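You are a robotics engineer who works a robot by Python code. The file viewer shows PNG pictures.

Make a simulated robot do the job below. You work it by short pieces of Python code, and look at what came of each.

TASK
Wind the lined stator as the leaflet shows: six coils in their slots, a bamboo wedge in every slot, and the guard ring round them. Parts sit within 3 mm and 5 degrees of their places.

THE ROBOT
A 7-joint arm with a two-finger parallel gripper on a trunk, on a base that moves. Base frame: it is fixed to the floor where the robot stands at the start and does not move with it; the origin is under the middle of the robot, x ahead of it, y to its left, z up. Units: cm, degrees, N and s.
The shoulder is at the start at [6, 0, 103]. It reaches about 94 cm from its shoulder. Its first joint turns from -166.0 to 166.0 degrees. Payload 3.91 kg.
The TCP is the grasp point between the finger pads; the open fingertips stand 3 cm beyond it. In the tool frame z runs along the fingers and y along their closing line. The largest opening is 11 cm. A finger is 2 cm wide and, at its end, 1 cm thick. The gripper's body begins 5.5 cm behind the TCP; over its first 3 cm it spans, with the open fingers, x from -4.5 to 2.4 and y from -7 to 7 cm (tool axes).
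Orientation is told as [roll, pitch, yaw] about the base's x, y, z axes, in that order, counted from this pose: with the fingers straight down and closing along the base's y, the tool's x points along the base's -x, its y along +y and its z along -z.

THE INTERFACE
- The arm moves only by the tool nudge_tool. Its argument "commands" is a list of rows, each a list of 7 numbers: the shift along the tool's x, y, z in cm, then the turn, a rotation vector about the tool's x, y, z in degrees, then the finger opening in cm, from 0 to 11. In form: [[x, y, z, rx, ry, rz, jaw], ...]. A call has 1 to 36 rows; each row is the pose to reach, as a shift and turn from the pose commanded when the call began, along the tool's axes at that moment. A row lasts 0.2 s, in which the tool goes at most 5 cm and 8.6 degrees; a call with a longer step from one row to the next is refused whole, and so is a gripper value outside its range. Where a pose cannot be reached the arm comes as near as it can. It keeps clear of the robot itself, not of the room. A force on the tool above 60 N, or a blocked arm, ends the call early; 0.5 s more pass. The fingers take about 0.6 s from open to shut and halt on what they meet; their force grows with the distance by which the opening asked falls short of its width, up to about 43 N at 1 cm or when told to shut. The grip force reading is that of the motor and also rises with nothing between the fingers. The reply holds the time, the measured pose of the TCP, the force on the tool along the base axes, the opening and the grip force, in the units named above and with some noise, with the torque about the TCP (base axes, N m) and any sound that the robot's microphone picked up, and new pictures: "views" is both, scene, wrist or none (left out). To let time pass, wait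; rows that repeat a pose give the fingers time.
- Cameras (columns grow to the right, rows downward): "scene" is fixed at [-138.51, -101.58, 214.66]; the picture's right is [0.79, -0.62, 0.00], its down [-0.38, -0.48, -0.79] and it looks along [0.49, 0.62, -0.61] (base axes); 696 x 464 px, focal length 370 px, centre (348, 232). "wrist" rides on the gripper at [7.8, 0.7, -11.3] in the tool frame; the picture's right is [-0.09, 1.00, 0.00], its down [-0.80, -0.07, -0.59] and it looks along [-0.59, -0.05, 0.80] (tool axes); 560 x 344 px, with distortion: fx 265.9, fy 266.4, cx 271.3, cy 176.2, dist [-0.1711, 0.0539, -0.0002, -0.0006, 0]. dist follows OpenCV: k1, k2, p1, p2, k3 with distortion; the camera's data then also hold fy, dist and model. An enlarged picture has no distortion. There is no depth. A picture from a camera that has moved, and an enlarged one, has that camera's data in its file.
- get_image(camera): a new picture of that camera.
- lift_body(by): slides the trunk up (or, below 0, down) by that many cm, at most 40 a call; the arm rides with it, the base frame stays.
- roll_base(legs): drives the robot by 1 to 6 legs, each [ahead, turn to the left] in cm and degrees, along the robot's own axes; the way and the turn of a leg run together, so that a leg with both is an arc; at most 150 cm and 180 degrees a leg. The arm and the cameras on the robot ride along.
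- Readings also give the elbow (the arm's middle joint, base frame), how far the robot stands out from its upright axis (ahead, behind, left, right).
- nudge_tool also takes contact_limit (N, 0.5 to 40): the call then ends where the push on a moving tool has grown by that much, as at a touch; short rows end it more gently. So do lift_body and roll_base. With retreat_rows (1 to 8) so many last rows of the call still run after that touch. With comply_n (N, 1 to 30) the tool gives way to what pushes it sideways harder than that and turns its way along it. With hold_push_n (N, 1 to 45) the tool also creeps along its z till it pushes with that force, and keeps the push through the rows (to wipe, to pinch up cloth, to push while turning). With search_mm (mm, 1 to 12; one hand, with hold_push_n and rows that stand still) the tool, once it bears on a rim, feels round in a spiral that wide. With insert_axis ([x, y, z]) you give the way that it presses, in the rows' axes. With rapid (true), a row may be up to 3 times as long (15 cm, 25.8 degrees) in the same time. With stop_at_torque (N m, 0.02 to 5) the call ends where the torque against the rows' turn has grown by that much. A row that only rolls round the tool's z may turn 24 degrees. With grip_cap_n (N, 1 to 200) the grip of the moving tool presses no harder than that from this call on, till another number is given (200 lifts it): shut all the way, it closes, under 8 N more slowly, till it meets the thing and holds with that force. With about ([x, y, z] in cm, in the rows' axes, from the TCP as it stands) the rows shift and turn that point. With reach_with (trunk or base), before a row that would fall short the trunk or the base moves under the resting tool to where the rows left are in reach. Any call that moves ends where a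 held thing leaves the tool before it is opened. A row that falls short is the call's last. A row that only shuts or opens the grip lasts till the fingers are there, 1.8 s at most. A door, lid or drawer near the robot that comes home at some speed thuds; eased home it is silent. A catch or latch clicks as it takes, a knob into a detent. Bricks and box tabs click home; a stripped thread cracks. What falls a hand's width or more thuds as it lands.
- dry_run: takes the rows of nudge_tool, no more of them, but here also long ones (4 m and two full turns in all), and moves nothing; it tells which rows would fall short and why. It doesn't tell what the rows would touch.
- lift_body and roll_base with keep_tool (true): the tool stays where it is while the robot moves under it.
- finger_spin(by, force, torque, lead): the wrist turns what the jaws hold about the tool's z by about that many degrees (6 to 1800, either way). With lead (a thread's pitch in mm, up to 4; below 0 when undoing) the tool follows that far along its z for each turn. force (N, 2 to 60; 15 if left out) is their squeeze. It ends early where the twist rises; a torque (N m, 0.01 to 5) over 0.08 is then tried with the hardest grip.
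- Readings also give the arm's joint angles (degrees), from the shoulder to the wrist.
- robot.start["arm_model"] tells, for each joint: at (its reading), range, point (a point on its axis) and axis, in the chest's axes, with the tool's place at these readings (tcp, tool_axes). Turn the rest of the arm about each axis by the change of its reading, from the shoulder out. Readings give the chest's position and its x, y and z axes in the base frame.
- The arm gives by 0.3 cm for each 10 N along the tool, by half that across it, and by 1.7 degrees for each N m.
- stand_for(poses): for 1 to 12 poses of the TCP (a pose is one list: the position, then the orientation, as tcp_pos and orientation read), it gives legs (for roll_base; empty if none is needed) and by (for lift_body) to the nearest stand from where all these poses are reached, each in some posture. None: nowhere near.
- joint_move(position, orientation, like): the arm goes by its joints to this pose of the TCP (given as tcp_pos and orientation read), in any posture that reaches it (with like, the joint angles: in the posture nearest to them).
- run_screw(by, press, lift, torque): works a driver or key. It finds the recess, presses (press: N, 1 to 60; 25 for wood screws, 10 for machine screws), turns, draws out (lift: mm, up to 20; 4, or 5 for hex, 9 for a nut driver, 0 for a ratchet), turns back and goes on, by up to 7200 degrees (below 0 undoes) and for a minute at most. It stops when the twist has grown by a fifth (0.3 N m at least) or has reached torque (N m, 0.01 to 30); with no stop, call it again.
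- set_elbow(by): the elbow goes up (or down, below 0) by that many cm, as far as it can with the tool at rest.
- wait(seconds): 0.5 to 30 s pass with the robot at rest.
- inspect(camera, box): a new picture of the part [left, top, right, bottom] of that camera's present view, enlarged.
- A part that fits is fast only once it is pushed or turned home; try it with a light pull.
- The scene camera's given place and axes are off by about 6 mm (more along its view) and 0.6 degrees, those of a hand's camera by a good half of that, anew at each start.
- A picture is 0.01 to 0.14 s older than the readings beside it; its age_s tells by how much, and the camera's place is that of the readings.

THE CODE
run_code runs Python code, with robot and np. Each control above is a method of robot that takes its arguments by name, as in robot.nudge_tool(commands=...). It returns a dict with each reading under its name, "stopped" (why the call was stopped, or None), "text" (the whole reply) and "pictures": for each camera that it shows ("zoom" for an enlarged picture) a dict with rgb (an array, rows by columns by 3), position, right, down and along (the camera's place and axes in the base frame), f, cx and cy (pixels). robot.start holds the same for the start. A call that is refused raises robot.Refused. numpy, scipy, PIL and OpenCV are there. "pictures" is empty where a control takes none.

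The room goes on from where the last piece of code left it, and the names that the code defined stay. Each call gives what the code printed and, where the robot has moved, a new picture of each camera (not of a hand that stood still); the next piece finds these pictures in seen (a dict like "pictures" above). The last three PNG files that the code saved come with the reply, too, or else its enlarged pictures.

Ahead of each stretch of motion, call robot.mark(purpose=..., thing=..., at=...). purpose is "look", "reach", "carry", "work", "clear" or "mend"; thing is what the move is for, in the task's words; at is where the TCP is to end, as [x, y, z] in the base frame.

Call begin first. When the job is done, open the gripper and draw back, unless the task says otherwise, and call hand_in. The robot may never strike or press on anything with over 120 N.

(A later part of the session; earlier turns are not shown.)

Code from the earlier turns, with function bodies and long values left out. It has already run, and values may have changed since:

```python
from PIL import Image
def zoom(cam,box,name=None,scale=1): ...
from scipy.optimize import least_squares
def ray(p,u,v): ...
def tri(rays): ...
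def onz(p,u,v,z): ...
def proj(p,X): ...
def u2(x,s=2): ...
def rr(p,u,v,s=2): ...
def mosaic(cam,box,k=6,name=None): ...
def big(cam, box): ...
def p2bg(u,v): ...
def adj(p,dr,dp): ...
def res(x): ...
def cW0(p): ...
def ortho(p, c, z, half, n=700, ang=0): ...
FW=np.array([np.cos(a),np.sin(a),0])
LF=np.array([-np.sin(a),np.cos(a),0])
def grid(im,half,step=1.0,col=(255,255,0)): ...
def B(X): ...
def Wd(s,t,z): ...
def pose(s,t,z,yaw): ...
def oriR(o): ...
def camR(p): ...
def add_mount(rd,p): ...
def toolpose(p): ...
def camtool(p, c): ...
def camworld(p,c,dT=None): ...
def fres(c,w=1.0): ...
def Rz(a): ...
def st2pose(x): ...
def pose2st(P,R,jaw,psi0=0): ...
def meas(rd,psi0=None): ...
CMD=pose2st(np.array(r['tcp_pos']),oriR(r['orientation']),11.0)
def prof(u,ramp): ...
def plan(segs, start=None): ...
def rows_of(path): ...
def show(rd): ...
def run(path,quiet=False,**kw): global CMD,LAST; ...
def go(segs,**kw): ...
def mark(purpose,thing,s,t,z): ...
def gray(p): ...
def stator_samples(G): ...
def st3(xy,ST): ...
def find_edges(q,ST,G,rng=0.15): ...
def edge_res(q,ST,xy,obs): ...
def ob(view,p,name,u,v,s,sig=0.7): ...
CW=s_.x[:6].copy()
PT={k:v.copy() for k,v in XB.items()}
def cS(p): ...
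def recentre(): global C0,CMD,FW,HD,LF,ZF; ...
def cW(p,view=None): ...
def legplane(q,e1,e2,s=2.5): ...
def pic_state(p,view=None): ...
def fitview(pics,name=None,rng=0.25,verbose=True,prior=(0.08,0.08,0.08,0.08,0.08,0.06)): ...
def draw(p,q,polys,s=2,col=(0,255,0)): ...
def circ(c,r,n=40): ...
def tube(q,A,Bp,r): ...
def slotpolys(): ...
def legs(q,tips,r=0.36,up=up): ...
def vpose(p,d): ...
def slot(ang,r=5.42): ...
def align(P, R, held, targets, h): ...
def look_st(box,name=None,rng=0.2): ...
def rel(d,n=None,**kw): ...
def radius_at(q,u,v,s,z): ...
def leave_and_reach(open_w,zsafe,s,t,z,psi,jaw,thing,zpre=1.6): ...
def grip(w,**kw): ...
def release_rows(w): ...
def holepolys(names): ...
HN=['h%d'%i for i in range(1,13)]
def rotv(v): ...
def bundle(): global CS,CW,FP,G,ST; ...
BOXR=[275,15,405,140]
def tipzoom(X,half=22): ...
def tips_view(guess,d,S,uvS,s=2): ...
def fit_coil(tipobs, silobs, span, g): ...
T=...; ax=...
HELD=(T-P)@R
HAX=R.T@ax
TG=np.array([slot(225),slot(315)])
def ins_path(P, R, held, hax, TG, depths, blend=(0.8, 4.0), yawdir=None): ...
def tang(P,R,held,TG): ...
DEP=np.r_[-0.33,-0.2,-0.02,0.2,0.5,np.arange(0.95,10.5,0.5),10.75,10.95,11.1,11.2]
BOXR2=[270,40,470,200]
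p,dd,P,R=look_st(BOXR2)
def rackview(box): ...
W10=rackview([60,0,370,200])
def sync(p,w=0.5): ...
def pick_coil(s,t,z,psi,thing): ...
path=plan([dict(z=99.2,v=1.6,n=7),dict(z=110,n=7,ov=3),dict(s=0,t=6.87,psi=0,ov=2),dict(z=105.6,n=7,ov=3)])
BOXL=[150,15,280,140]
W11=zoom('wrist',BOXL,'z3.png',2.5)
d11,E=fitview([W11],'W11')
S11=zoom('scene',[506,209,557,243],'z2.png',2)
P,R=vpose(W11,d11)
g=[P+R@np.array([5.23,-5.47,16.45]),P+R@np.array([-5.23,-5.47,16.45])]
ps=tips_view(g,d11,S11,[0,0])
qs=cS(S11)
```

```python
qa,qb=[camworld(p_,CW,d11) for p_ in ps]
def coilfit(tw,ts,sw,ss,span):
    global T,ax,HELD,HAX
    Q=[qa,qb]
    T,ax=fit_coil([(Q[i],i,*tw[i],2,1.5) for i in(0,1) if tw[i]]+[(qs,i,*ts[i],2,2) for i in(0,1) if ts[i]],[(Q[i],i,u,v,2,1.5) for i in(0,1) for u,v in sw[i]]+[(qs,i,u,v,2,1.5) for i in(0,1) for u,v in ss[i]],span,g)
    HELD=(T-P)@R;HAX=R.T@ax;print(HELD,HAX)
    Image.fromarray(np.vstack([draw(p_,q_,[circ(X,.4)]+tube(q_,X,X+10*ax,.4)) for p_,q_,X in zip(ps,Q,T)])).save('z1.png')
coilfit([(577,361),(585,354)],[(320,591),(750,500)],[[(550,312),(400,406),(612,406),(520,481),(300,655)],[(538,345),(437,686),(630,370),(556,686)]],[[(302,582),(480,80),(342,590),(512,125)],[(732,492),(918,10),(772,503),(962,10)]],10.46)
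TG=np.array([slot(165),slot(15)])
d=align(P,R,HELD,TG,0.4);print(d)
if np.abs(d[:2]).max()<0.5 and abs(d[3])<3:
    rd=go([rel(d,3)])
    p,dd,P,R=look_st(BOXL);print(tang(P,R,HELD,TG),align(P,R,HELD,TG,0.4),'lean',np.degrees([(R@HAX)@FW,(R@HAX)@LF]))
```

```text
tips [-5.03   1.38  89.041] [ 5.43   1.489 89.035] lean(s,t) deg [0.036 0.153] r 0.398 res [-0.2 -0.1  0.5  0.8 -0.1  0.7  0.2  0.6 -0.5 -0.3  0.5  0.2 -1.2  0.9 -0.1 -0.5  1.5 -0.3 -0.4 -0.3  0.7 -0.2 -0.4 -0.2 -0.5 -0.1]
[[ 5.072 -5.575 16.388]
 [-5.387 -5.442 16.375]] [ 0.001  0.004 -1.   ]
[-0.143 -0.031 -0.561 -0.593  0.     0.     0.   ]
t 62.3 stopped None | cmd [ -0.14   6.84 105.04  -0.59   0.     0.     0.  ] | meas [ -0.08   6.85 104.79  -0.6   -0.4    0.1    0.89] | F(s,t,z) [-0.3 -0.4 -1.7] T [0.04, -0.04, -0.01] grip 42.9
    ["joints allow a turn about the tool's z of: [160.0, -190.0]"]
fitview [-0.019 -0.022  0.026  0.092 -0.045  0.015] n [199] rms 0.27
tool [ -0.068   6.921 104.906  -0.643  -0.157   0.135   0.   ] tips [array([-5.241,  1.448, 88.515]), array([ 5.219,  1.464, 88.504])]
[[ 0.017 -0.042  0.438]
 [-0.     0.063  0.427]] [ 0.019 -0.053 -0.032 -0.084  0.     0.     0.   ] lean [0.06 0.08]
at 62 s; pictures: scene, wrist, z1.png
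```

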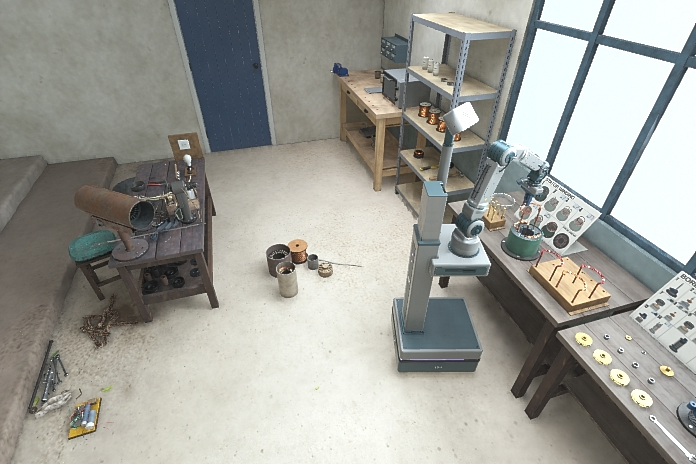

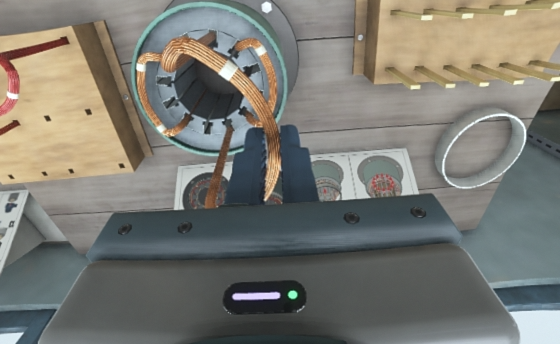

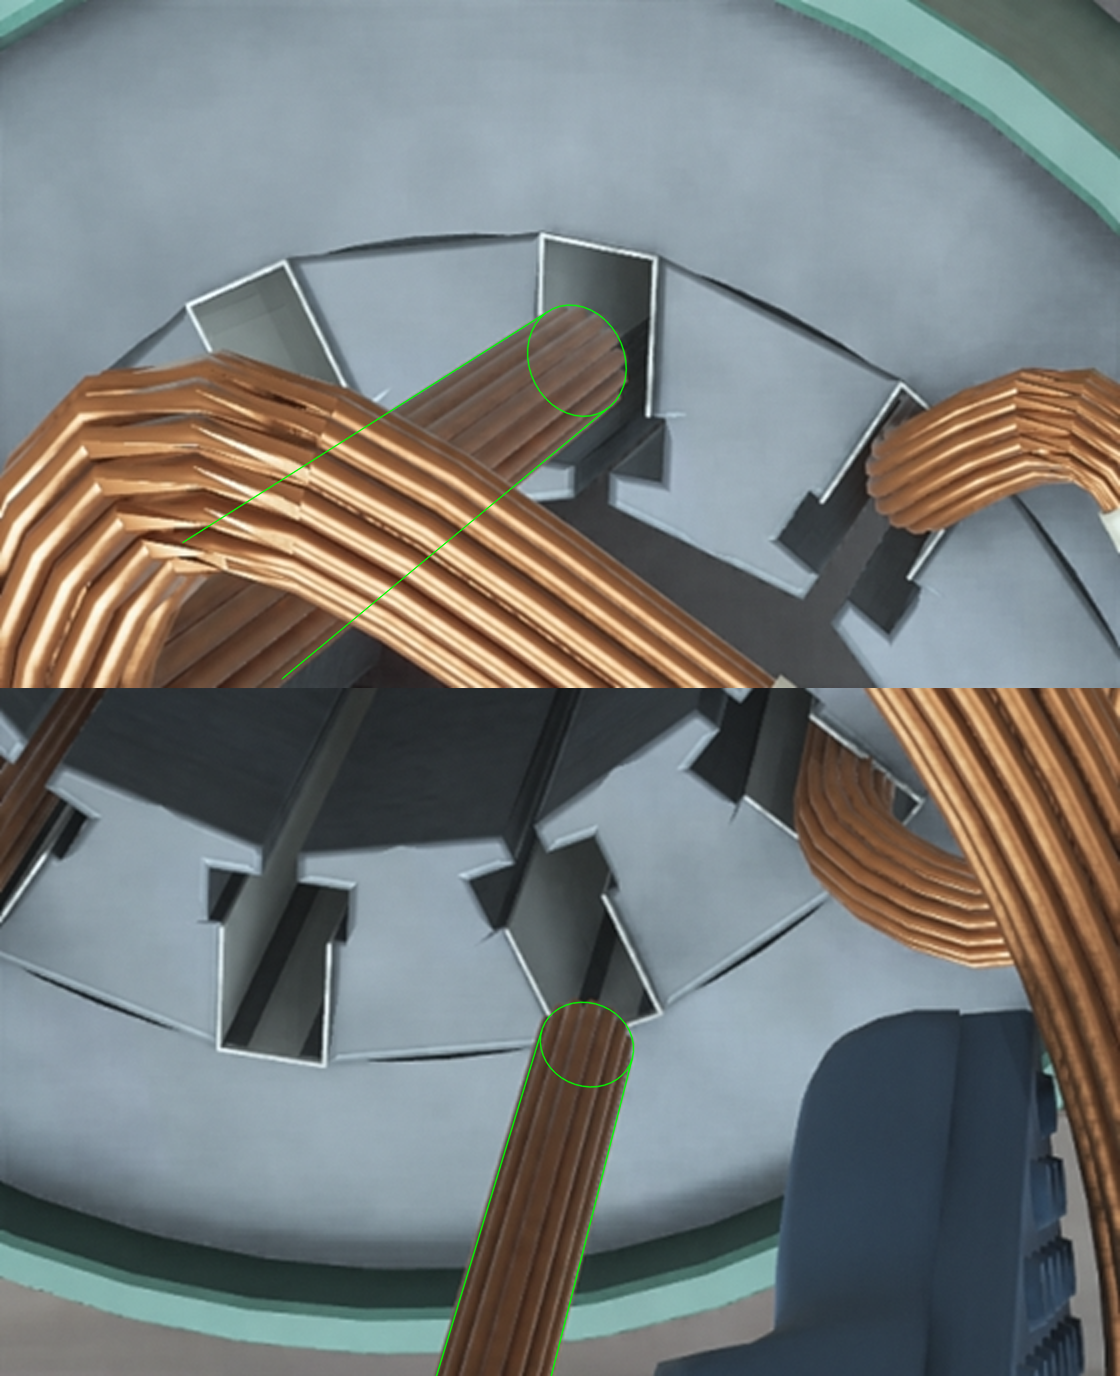

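```python
rd=run(ins_path(P,R,HELD,HAX,TG,DEP),contact_limit=4)
BOXL2=[100,40,290,200]
p,dd,P,R=look_st(BOXL2);print(tang(P,R,HELD,TG))
Image.fromarray(draw(p,camworld(p,CW,dd),slotpolys(),2.5)).save('z1.png')
_=zoom('scene',[506,212,557,246],'z2.png',2)
```

```text
t 68.7 stopped stopped in row 29: the force on the tool changed by as much as was asked; the commanded pose now lies on the row's line, as far along as the tool got | cmd [ 0.06  6.68 93.54 -0.6  -0.4   0.1   0.  ] | meas [ 0.06  6.68 93.54 -0.6  -0.4   0.1   0.9 ] | F(s,t,z) [-0.1 -0.7 -1.9] T [0.08, -0.03, 0.0] grip 42.5
    ["joints allow a turn about the tool's z of: [220.0, -240.0]", "stopped in row 29: the force on the tool changed by as much as was asked; the commanded pose now lies on the row's line, as far along as the tool got"]
fitview [-0.006 -0.009 -0.014 -0.028 -0.02   0.02 ] n [259] rms 0.36
tool [-0.059  6.723 93.577 -0.597 -0.22   0.103  0.   ] tips [array([-5.218,  1.265, 77.177]), array([ 5.242,  1.288, 77.172])]
[[ -0.052   0.129 -10.9  ]
 [ -0.023  -0.112 -10.905]]
at 69 s; pictures: scene, wrist, z1.png, z2.png
```

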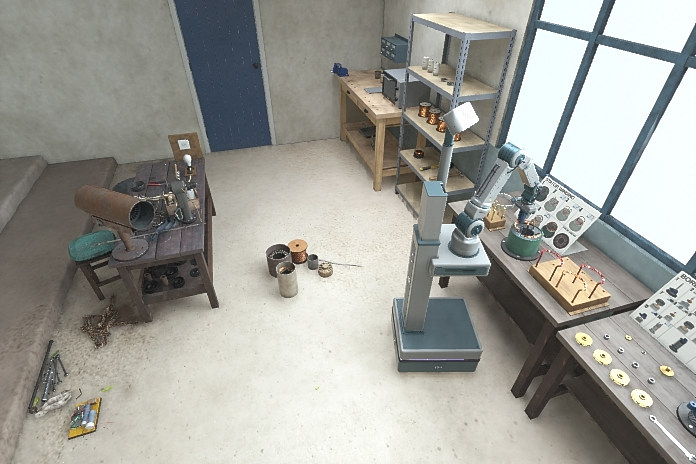

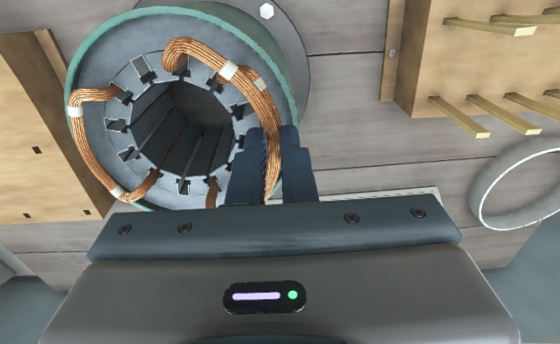

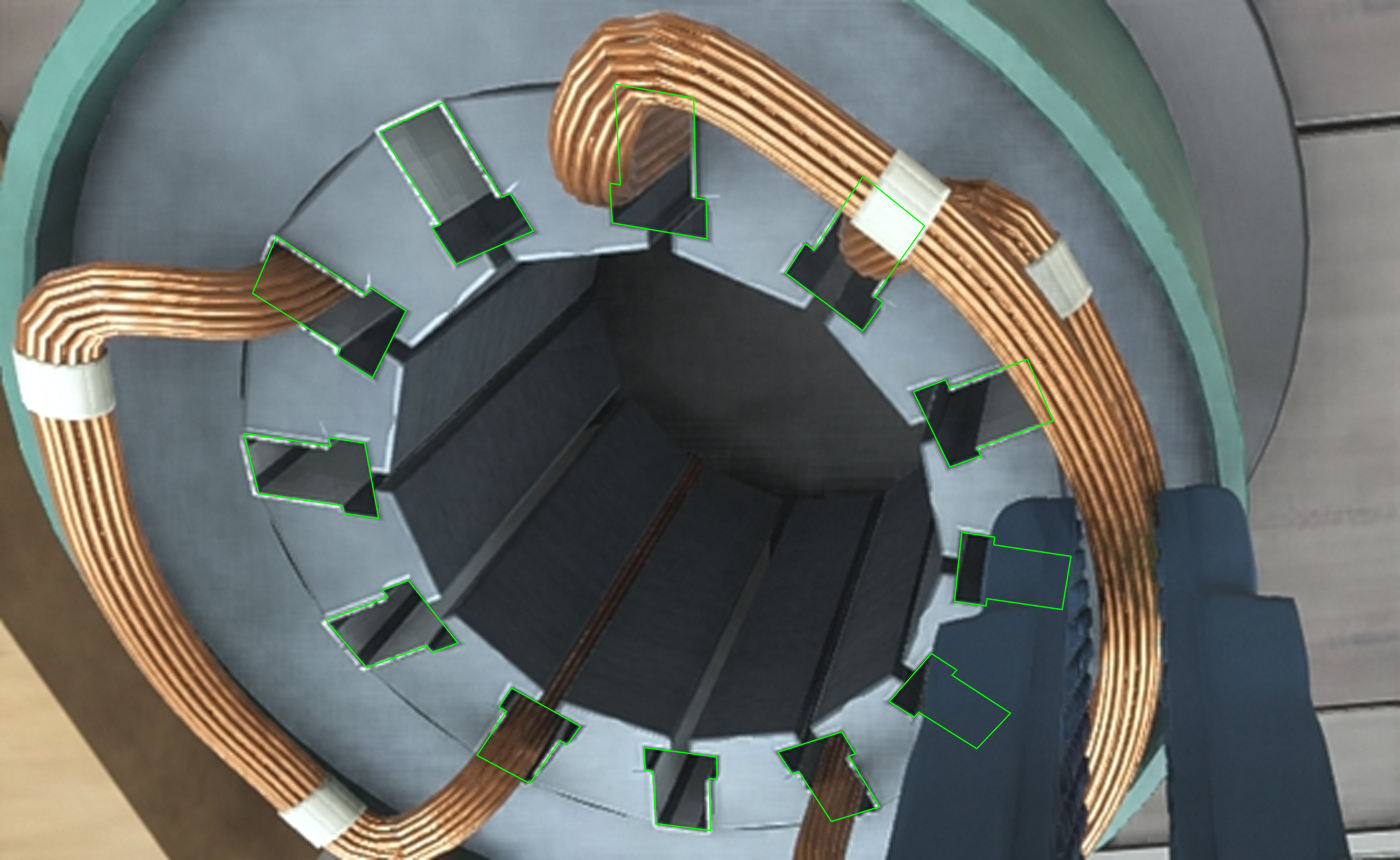

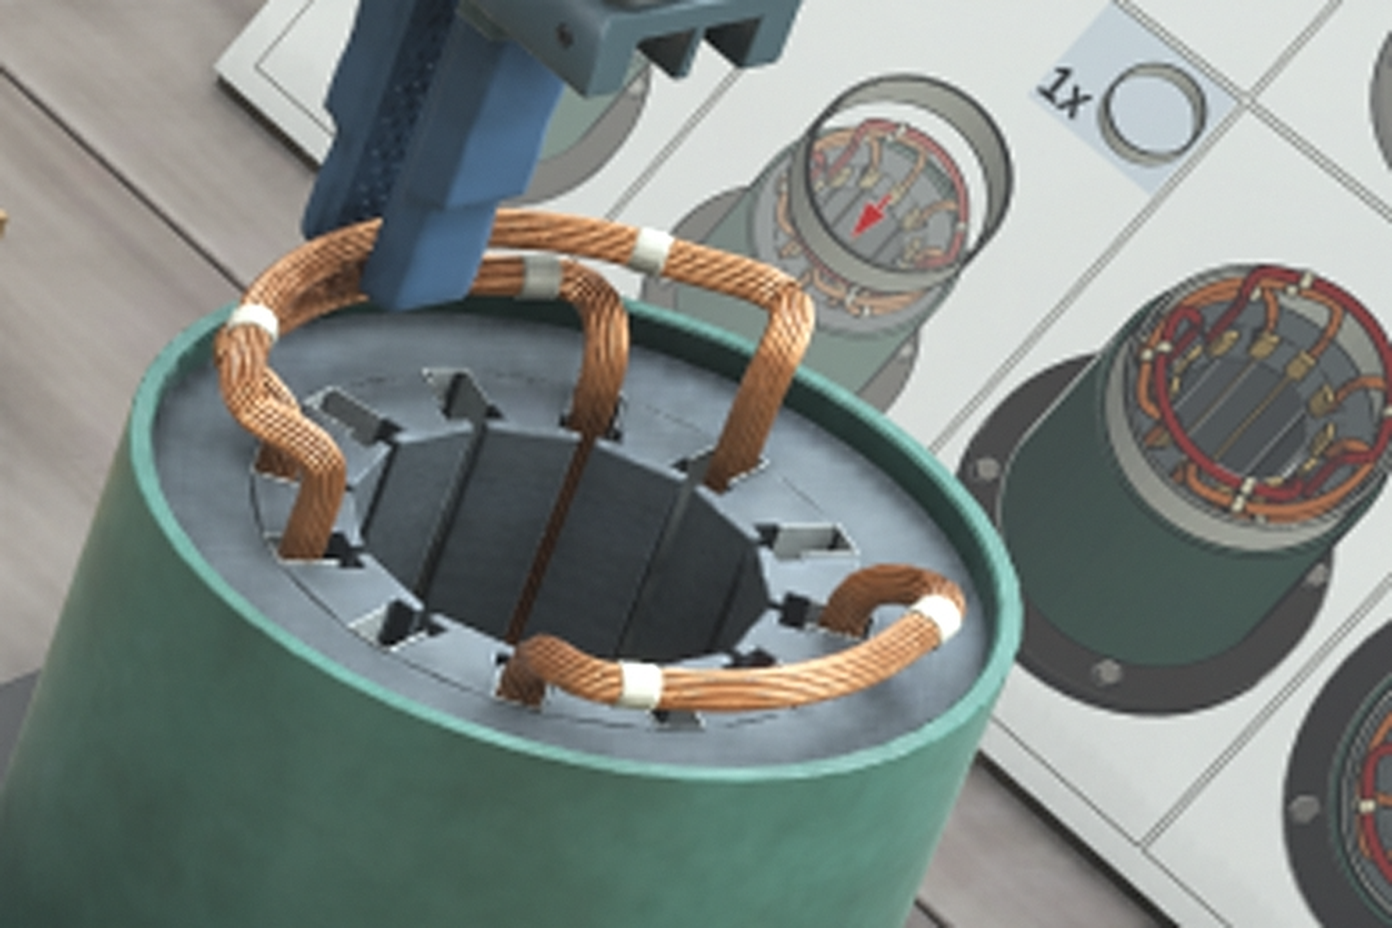

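```python
CMD[:6]=0.5*(CMD+pose2st(P,R,0,0))[:6]
mark('clear','large orange coil (left)',0,6.9,99)
grip(2.0,quiet=True)
mark('reach','second large orange coil',-1.5,-39.99,92.95)
path=plan([dict(z=99.5,n=6),dict(s=-1.5,t=-39.99,psi=90,a=0,b=0,jaw=3.2,ov=3),dict(z=95.5,n=6,ov=3)])
rd=run(path)
W12=rackview([120,0,430,200])
```

```text
t 73.8 stopped None | cmd [ -1.5  -39.99  95.5   90.     0.     0.     3.2 ] | meas [ -1.8  -39.93  95.68  89.8    0.3    0.2    3.2 ] | F(s,t,z) [-0.6  0.2  0.4] T [0.0, -0.03, -0.02] grip 0.0
    ["joints allow a turn about the tool's z of: [350.0, -80.0]"]
picture [ -1.844 -40.213  95.766  89.788   0.264   0.236   3.2  ]
at 74 s; pictures: scene, wrist, z1.png
```

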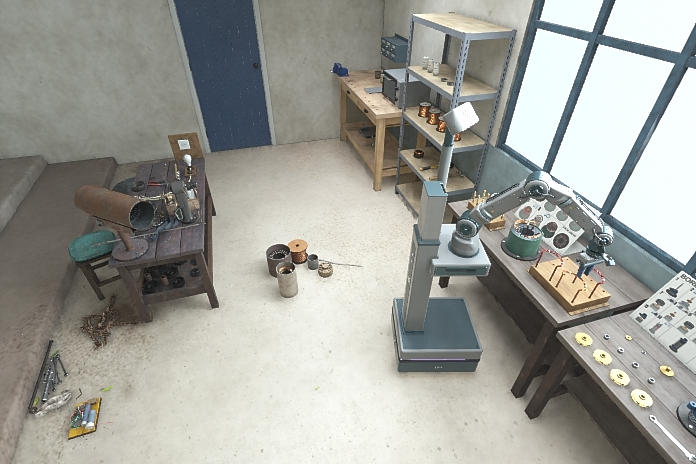

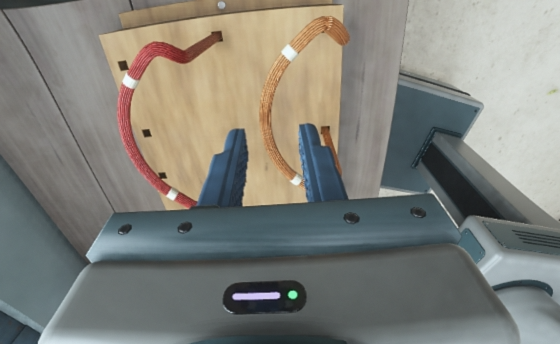

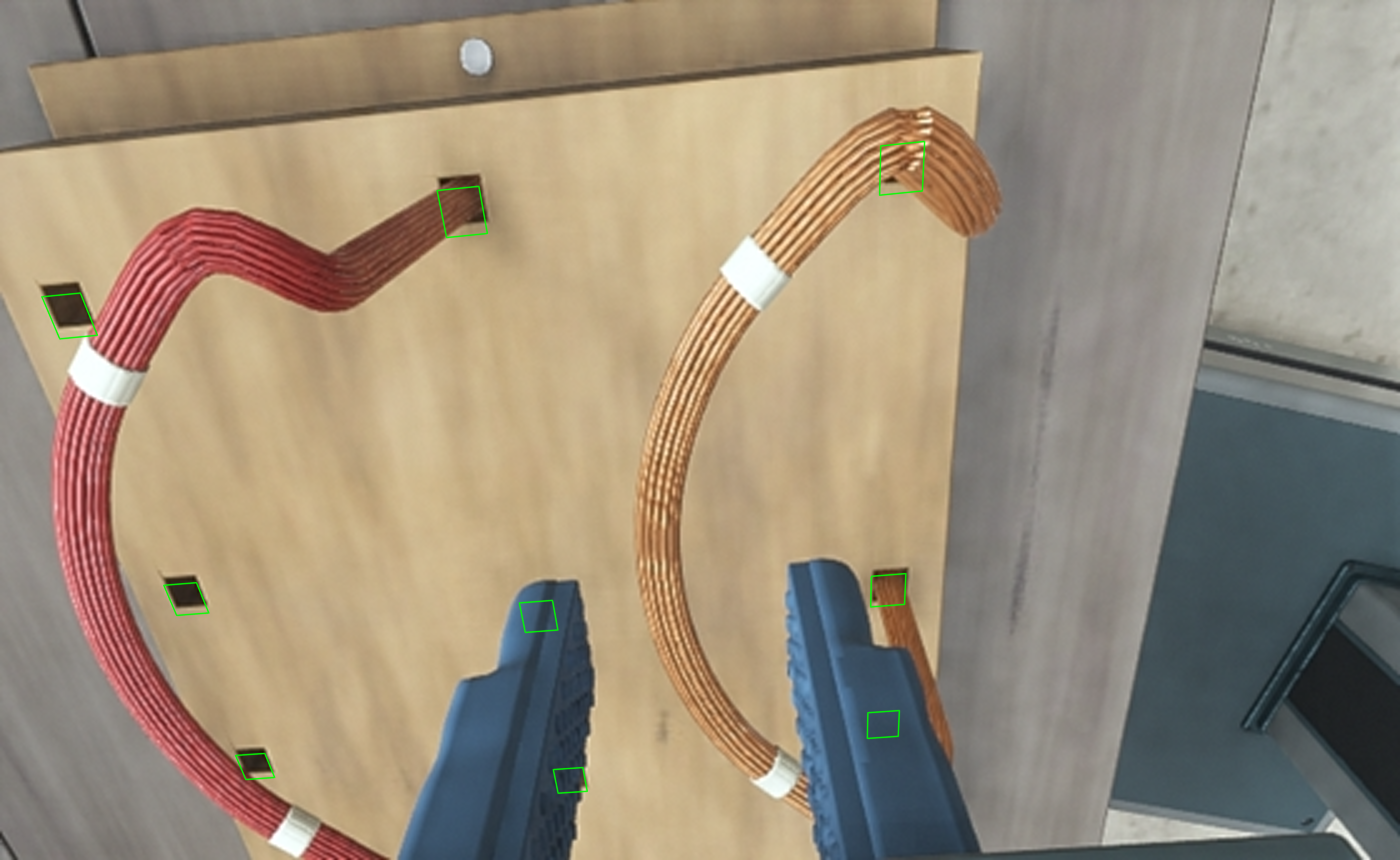

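```python
def fitpts(p,pts,s=2.5):
    Pr,Rr=np.array(LAST['tcp_pos']),oriR(LAST['orientation'])
    def f(d):
        q=camworld(p,CW,d);P,R=vpose(p,d)
        return np.concatenate([d/[.06,.06,.06,.15,.15,.1],(P-Pr)/0.07]+[(proj(q,PT[n])[0]-[u2(u,s),u2(v,s)])/0.7 for n,u,v in pts])
    so=least_squares(f,np.zeros(6));P,R=vpose(p,so.x);st=pose2st(P,R,CMD[6],CMD[3]);print('fitpts',so.x,st,so.fun[9:].round(1));return st
st=fitpts(W12,[('h9',67,305),('h10',184.5,591),('h11',254,761),('h5',461,199.5),('h2',889,586.5),('c_c1',981,52)])
CMD[:4]=st[:4];CMD[4:6]=0
pick_coil(-1.5,-39.99,92.95,90,'second large orange coil')
mark('carry','second large orange coil (right)',0,-6.9,93.5)
path=plan([dict(z=99.2,v=1.6,n=7),dict(z=110.2,n=7,ov=3),dict(s=0,t=-6.87,psi=0,ov=1),dict(z=105.7,n=7,ov=2)])
print(robot.dry_run(commands=rows_of(path))['text'],len(path))
rd=run(path)
W13=zoom('wrist',BOXR,'z3.png',2.5);d13,E=fitview([W13],'W13');print(pic_state(W13,'W13'))
S13=zoom('scene',[506,212,557,246],'z2.png',2)
P,R=vpose(W13,d13)
g=[P+R@np.array([5.23,5.47,16.45]),P+R@np.array([-5.23,5.47,16.45])];print([B(x) for x in g])
ps=tips_view(g,d13,S13,[0,0]);qs=cS(S13)
for p_,X in zip(ps,g): print((proj(camworld(p_,CW,d13),X)+.5)*2-.5,(proj(qs,X)+.5)*2-.5)
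```

```text
fitpts [-0.01  -0.019 -0.001  0.13   0.21  -0.054] [ -1.799 -39.97   95.711  89.787   0.285   0.238   3.2  ] [-0.6  0.2 -0.4  0.4 -0.4 -0.1  0.3  0.2  0.6 -2.   0.3  1. ]
t 75.5 stopped None | cmd [ -1.5  -39.99  92.95  90.     0.     0.     0.  ] | meas [ -1.33 -39.94  92.92  89.8    0.3    0.2    0.91] | F(s,t,z) [ 0.2  0.3 -0.7] T [-0.02, 0.02, -0.01] grip 43.6
    ['mean force: [-0.07, 0.01, 0.4]', "joints allow a turn about the tool's z of: [350.0, -80.0]"]
every row is in reach 30
t 81.7 stopped None | cmd [  0.    -6.87 105.7    0.     0.     0.     0.  ] | meas [ -0.07  -6.83 105.56   0.4    0.3    0.     0.9 ] | F(s,t,z) [ 0.2 -0.5 -1.5] T [-0.06, 0.01, 0.0] grip 43.2
    ["joints allow a turn about the tool's z of: [180.0, -170.0]"]
fitview [-0.012 -0.047  0.004  0.113 -0.087  0.025] n [182] rms 0.23
[  0.061  -6.842 105.592   0.391   0.388  -0.03    0.   ]
[array([-5.197, -1.519, 89.102]), array([ 5.263, -1.447, 89.108])]
[[548.978 335.901]] [[404.471 595.485]]
[[553.416 323.494]] [[840.717 502.716]]
at 82 s; pictures: scene, wrist, z3.png, z2.png, z1.png
```

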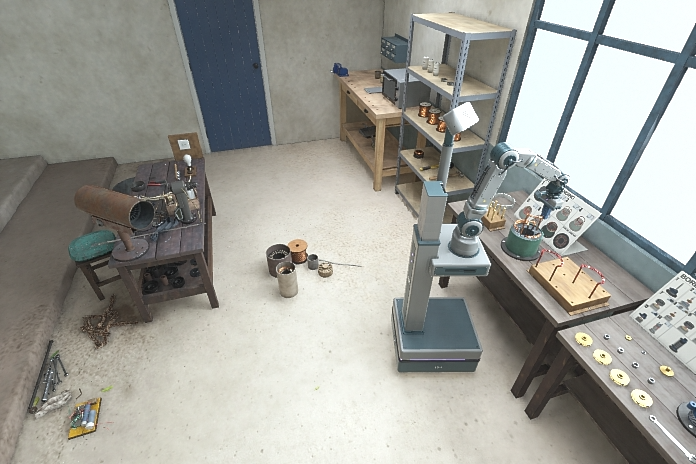

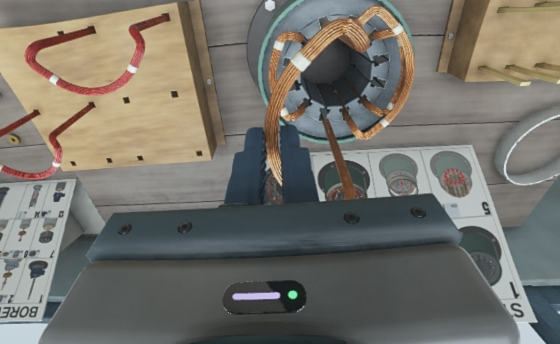

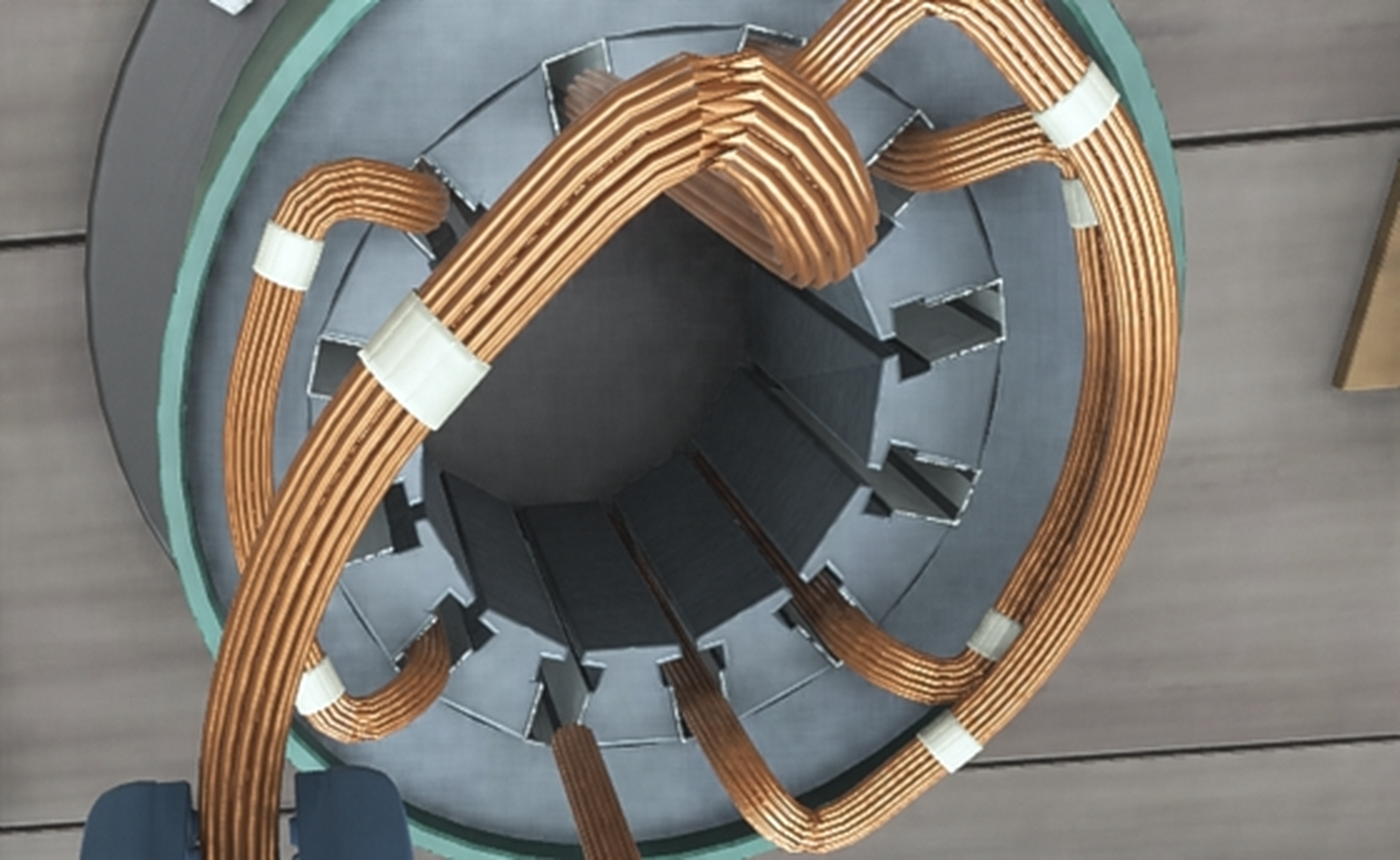

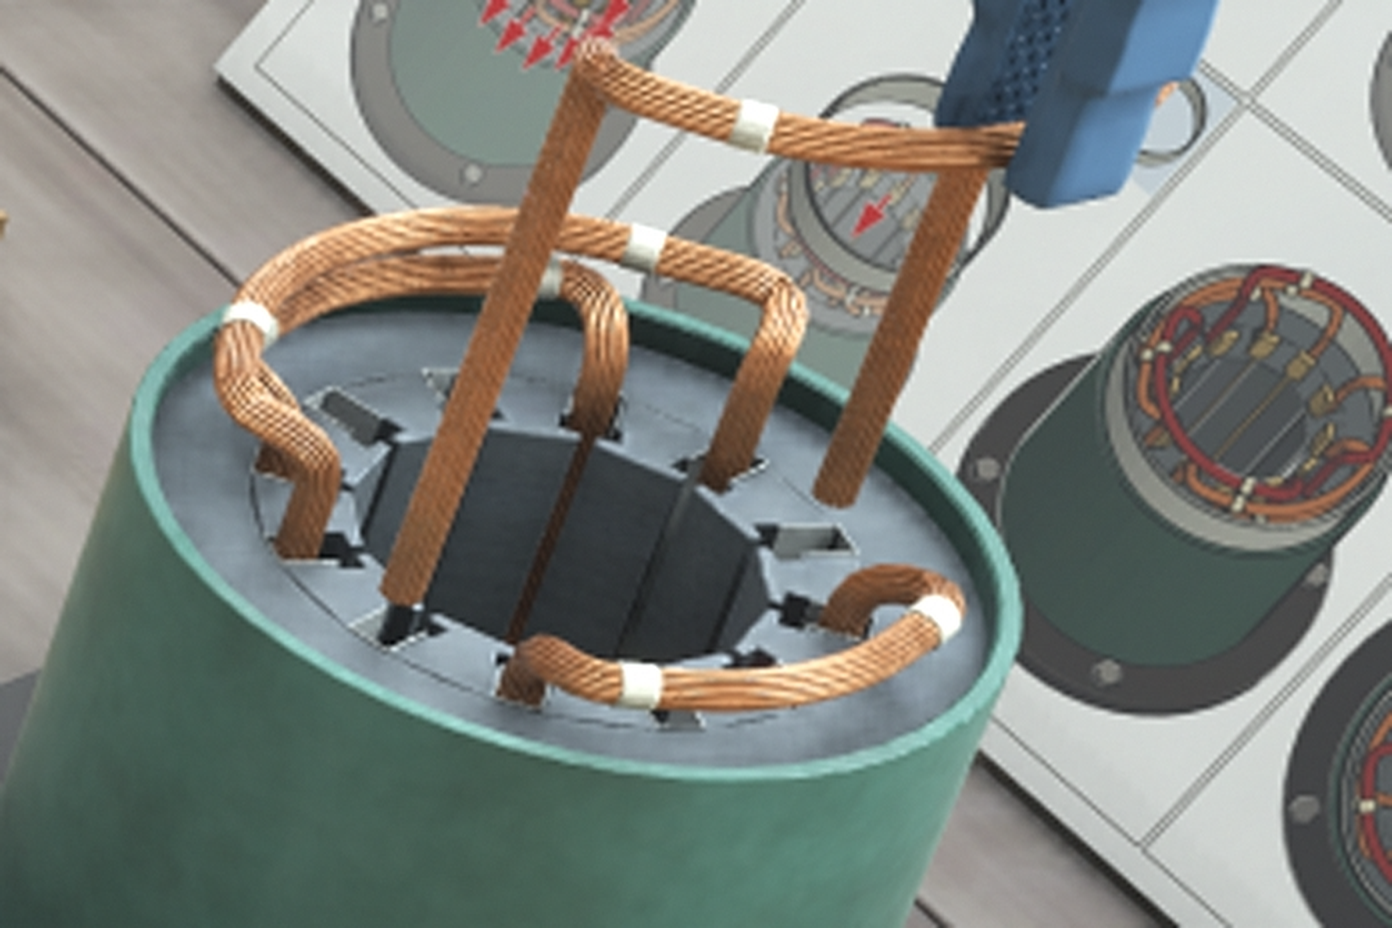

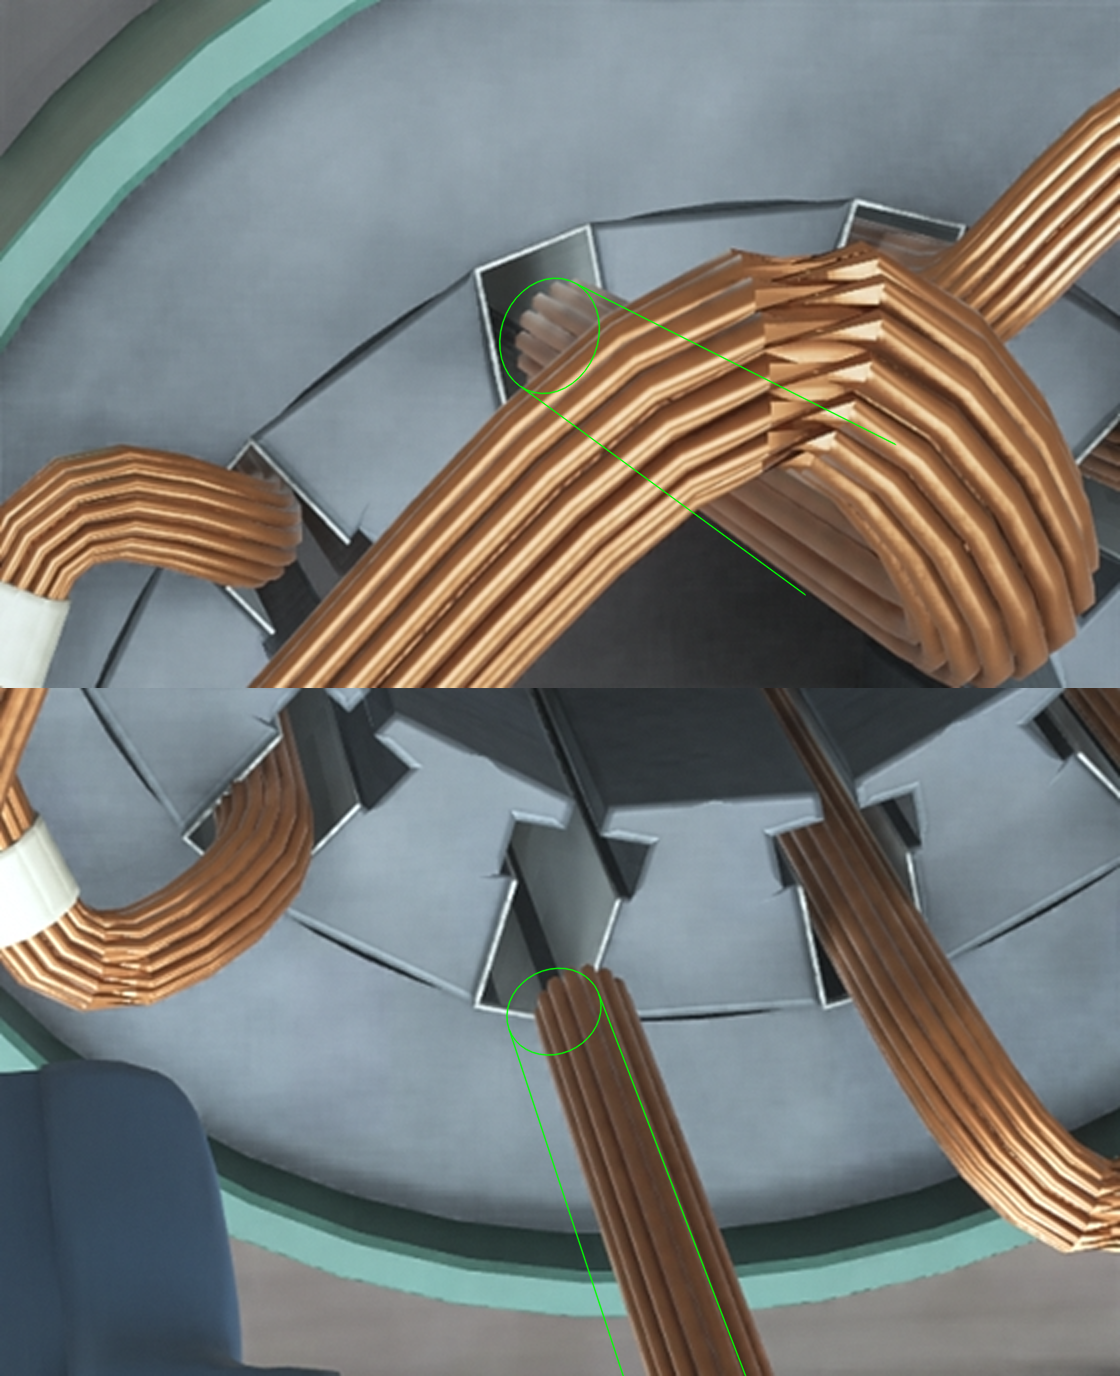

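```python
qa,qb=[camworld(p_,CW,d13) for p_ in ps]
coilfit([(565,336),(582,319)],[(403,592),(835,493)],[[(590,283),(630,303),(700,507),(850,612)],[(538,335),(646,686),(627,295),(775,686)]],[[(384,582),(568,80),(424,595),(604,115)],[(816,485),(942,178),(855,497),(985,180)]],10.46)
TG=np.array([slot(195),slot(345)])
d=align(P,R,HELD,TG,0.4);print(d)
if np.abs(d[:2]).max()<0.5 and abs(d[3])<3:
    rd=go([rel(d,3)])
    p,dd,P,R=look_st(BOXR);print(tang(P,R,HELD,TG),align(P,R,HELD,TG,0.4),'lean',np.degrees([(R@HAX)@FW,(R@HAX)@LF]))
```

```text
tips [-5.184 -1.385 89.033] [ 5.274 -1.191 89.096] lean(s,t) deg [-0.33  -0.718] r 0.401 res [-0.3 -0.2  0.4  1.  -0.8  0.5 -0.6  0.7 -0.2 -0.2 -0.  -0.8 -0.4  0.9  0.6  0.8 -0.9 -0.1  0.4  0.3 -0.8 -1.3 -0.   0.2  0. ]
[[ 5.216  5.604 16.519]
 [-5.244  5.727 16.461]] [ 0.005 -0.019 -1.   ]
[-0.149 -0.114 -0.587 -1.066 -0.     0.     0.   ]
t 82.6 stopped None | cmd [ -0.15  -6.98 105.11  -1.07  -0.     0.     0.  ] | meas [ -0.04  -6.87 104.7   -1.     0.1   -0.1    0.9 ] | F(s,t,z) [ 0.3 -0.3 -1.5] T [-0.04, 0.02, -0.01] grip 43.1
    ["joints allow a turn about the tool's z of: [180.0, -170.0]"]
fitview [-0.017 -0.016  0.074  0.063  0.01  -0.046] n [185] rms 0.26
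tool [ -0.139  -6.838 104.875  -0.904   0.248  -0.196   0.   ] tips [array([-5.211, -1.225, 88.314]), array([ 5.249, -1.267, 88.407])]
[[-0.07  -0.165  0.237]
 [-0.022  0.134  0.33 ]] [ 0.003 -0.157  0.116  0.231  0.    -0.     0.   ] lean [-0.514 -0.848]
at 83 s; pictures: scene, wrist, z1.png
```

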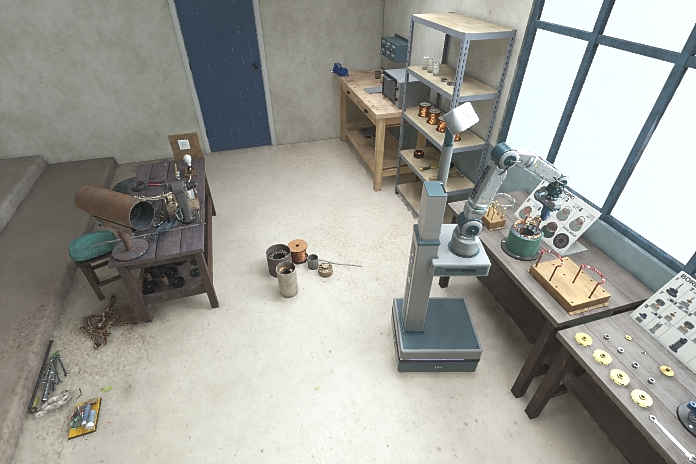

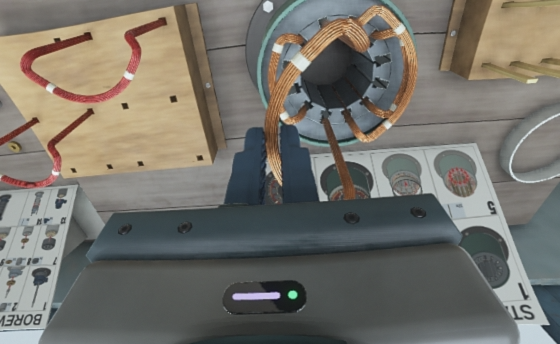

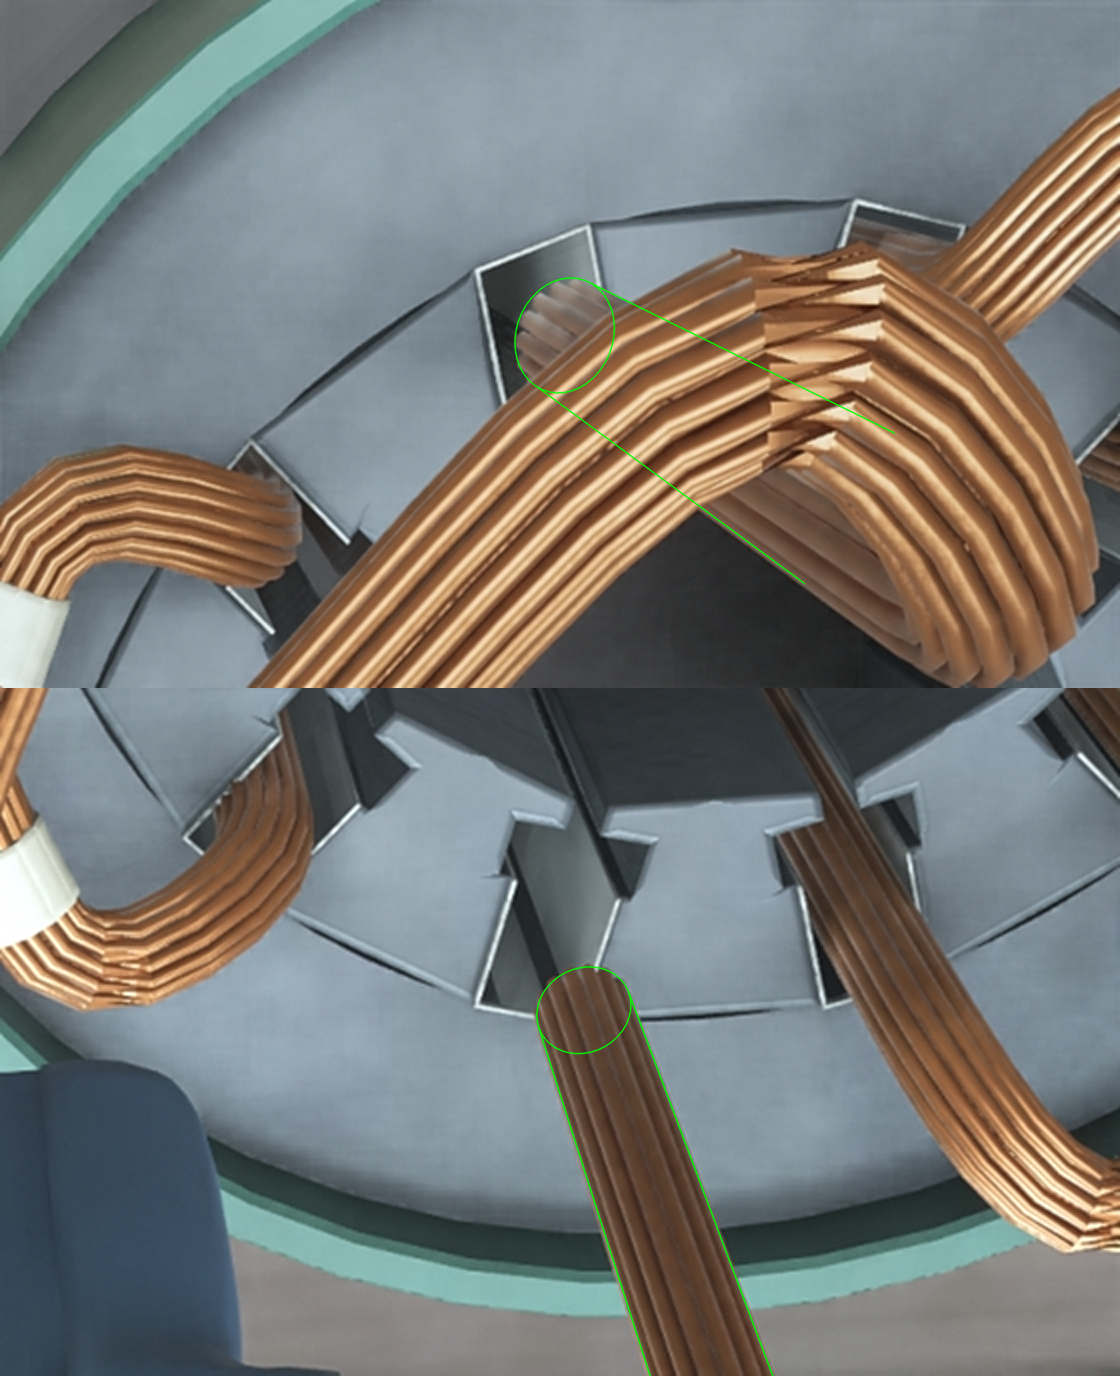

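```python
d=align(P,R,HELD,TG,0.28);d[2]=0
rd=go([rel(d,2)])
p,dd,P,R=look_st(BOXR);e=tang(P,R,HELD,TG);print(e)
if np.abs(e[:,1]).max()<0.08 and np.abs(e[:,0]).max()<0.1:
    h0=e[:,2].mean()
    rd=run(ins_path(P,R,HELD,HAX,TG,np.r_[-h0+0.04,DEP[DEP>-h0+0.1]]),contact_limit=4)
    p,dd,P,R=look_st(BOXR2);print(tang(P,R,HELD,TG))
    Image.fromarray(draw(p,camworld(p,CW,dd),slotpolys(),2.5)).save('z1.png')
    _=zoom('scene',[506,212,557,246],'z2.png',2)
```

```text
t 83.3 stopped None | cmd [ -0.15  -7.14 105.11  -0.84  -0.    -0.     0.  ] | meas [ -0.16  -7.14 104.83  -1.     0.1   -0.1    0.9 ] | F(s,t,z) [ 0.4 -0.1 -1.7] T [-0.1, 0.05, 0.01] grip 42.6
    ["joints allow a turn about the tool's z of: [180.0, -170.0]"]
fitview [-0.061 -0.008  0.055  0.085 -0.086 -0.113] n [182] rms 0.28
tool [ -0.162  -7.061 104.917  -1.074   0.181  -0.138   0.   ] tips [array([-5.233, -1.413, 88.369]), array([ 5.227, -1.486, 88.451])]
[[ 0.     0.011  0.291]
 [ 0.013 -0.083  0.374]]
at 83 s; pictures: scene, wrist, 143_zoom.png
```

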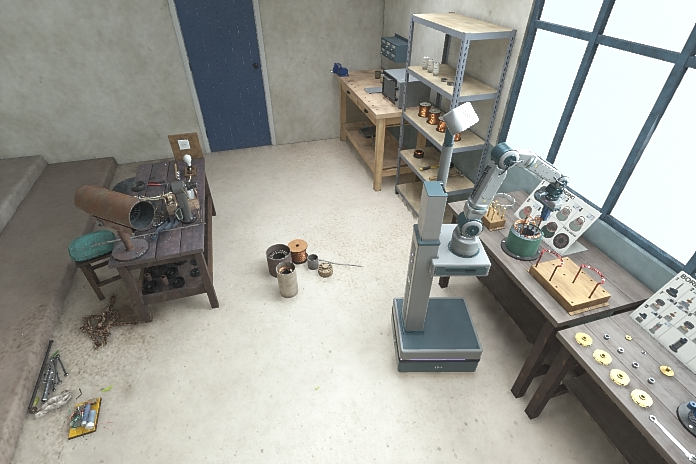

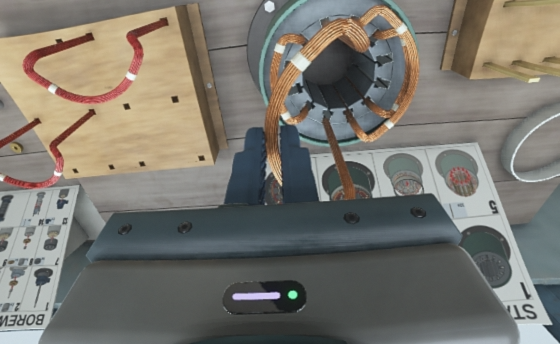

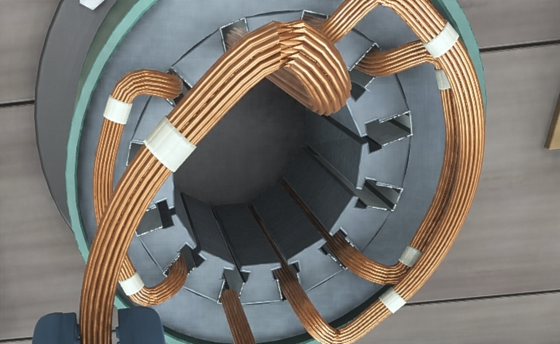

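```python
def insert_coil(box,lim=4):
    global p,dd,P,R
    h0=tang(P,R,HELD,TG)[:,2].mean()
    rd=run(ins_path(P,R,HELD,HAX,TG,np.r_[-h0+0.03,DEP[DEP>-h0+0.08]]),contact_limit=lim)
    p,dd,P,R=look_st(box);print(tang(P,R,HELD,TG))
    Image.fromarray(draw(p,camworld(p,CW,dd),slotpolys(),2.5)).save('z1.png')
    zoom('scene',[506,212,557,246],'z2.png',2)
insert_coil(BOXR2)
```

```text
t 89.5 stopped None | cmd [ 0.03 -6.83 93.67 -0.43  0.92  0.44  0.  ] | meas [ 0.14 -6.79 93.63 -0.7   1.2   0.    0.9 ] | F(s,t,z) [-0.6  1.2  0.5] T [0.05, -0.08, -0.14] grip 42.9
    ["joints allow a turn about the tool's z of: [240.0, -220.0]"]
fitview [-0.047 -0.02   0.041  0.157  0.003 -0.094] n [239] rms 0.35
tool [ 0.057 -6.849 93.656 -0.625  1.262  0.188  0.   ] tips [array([-5.156, -1.552, 77.035]), array([ 5.304, -1.543, 77.056])]
[[ -0.038   0.165 -11.042]
 [  0.103  -0.118 -11.021]]
at 90 s; pictures: scene, wrist, z1.png, z2.png
```

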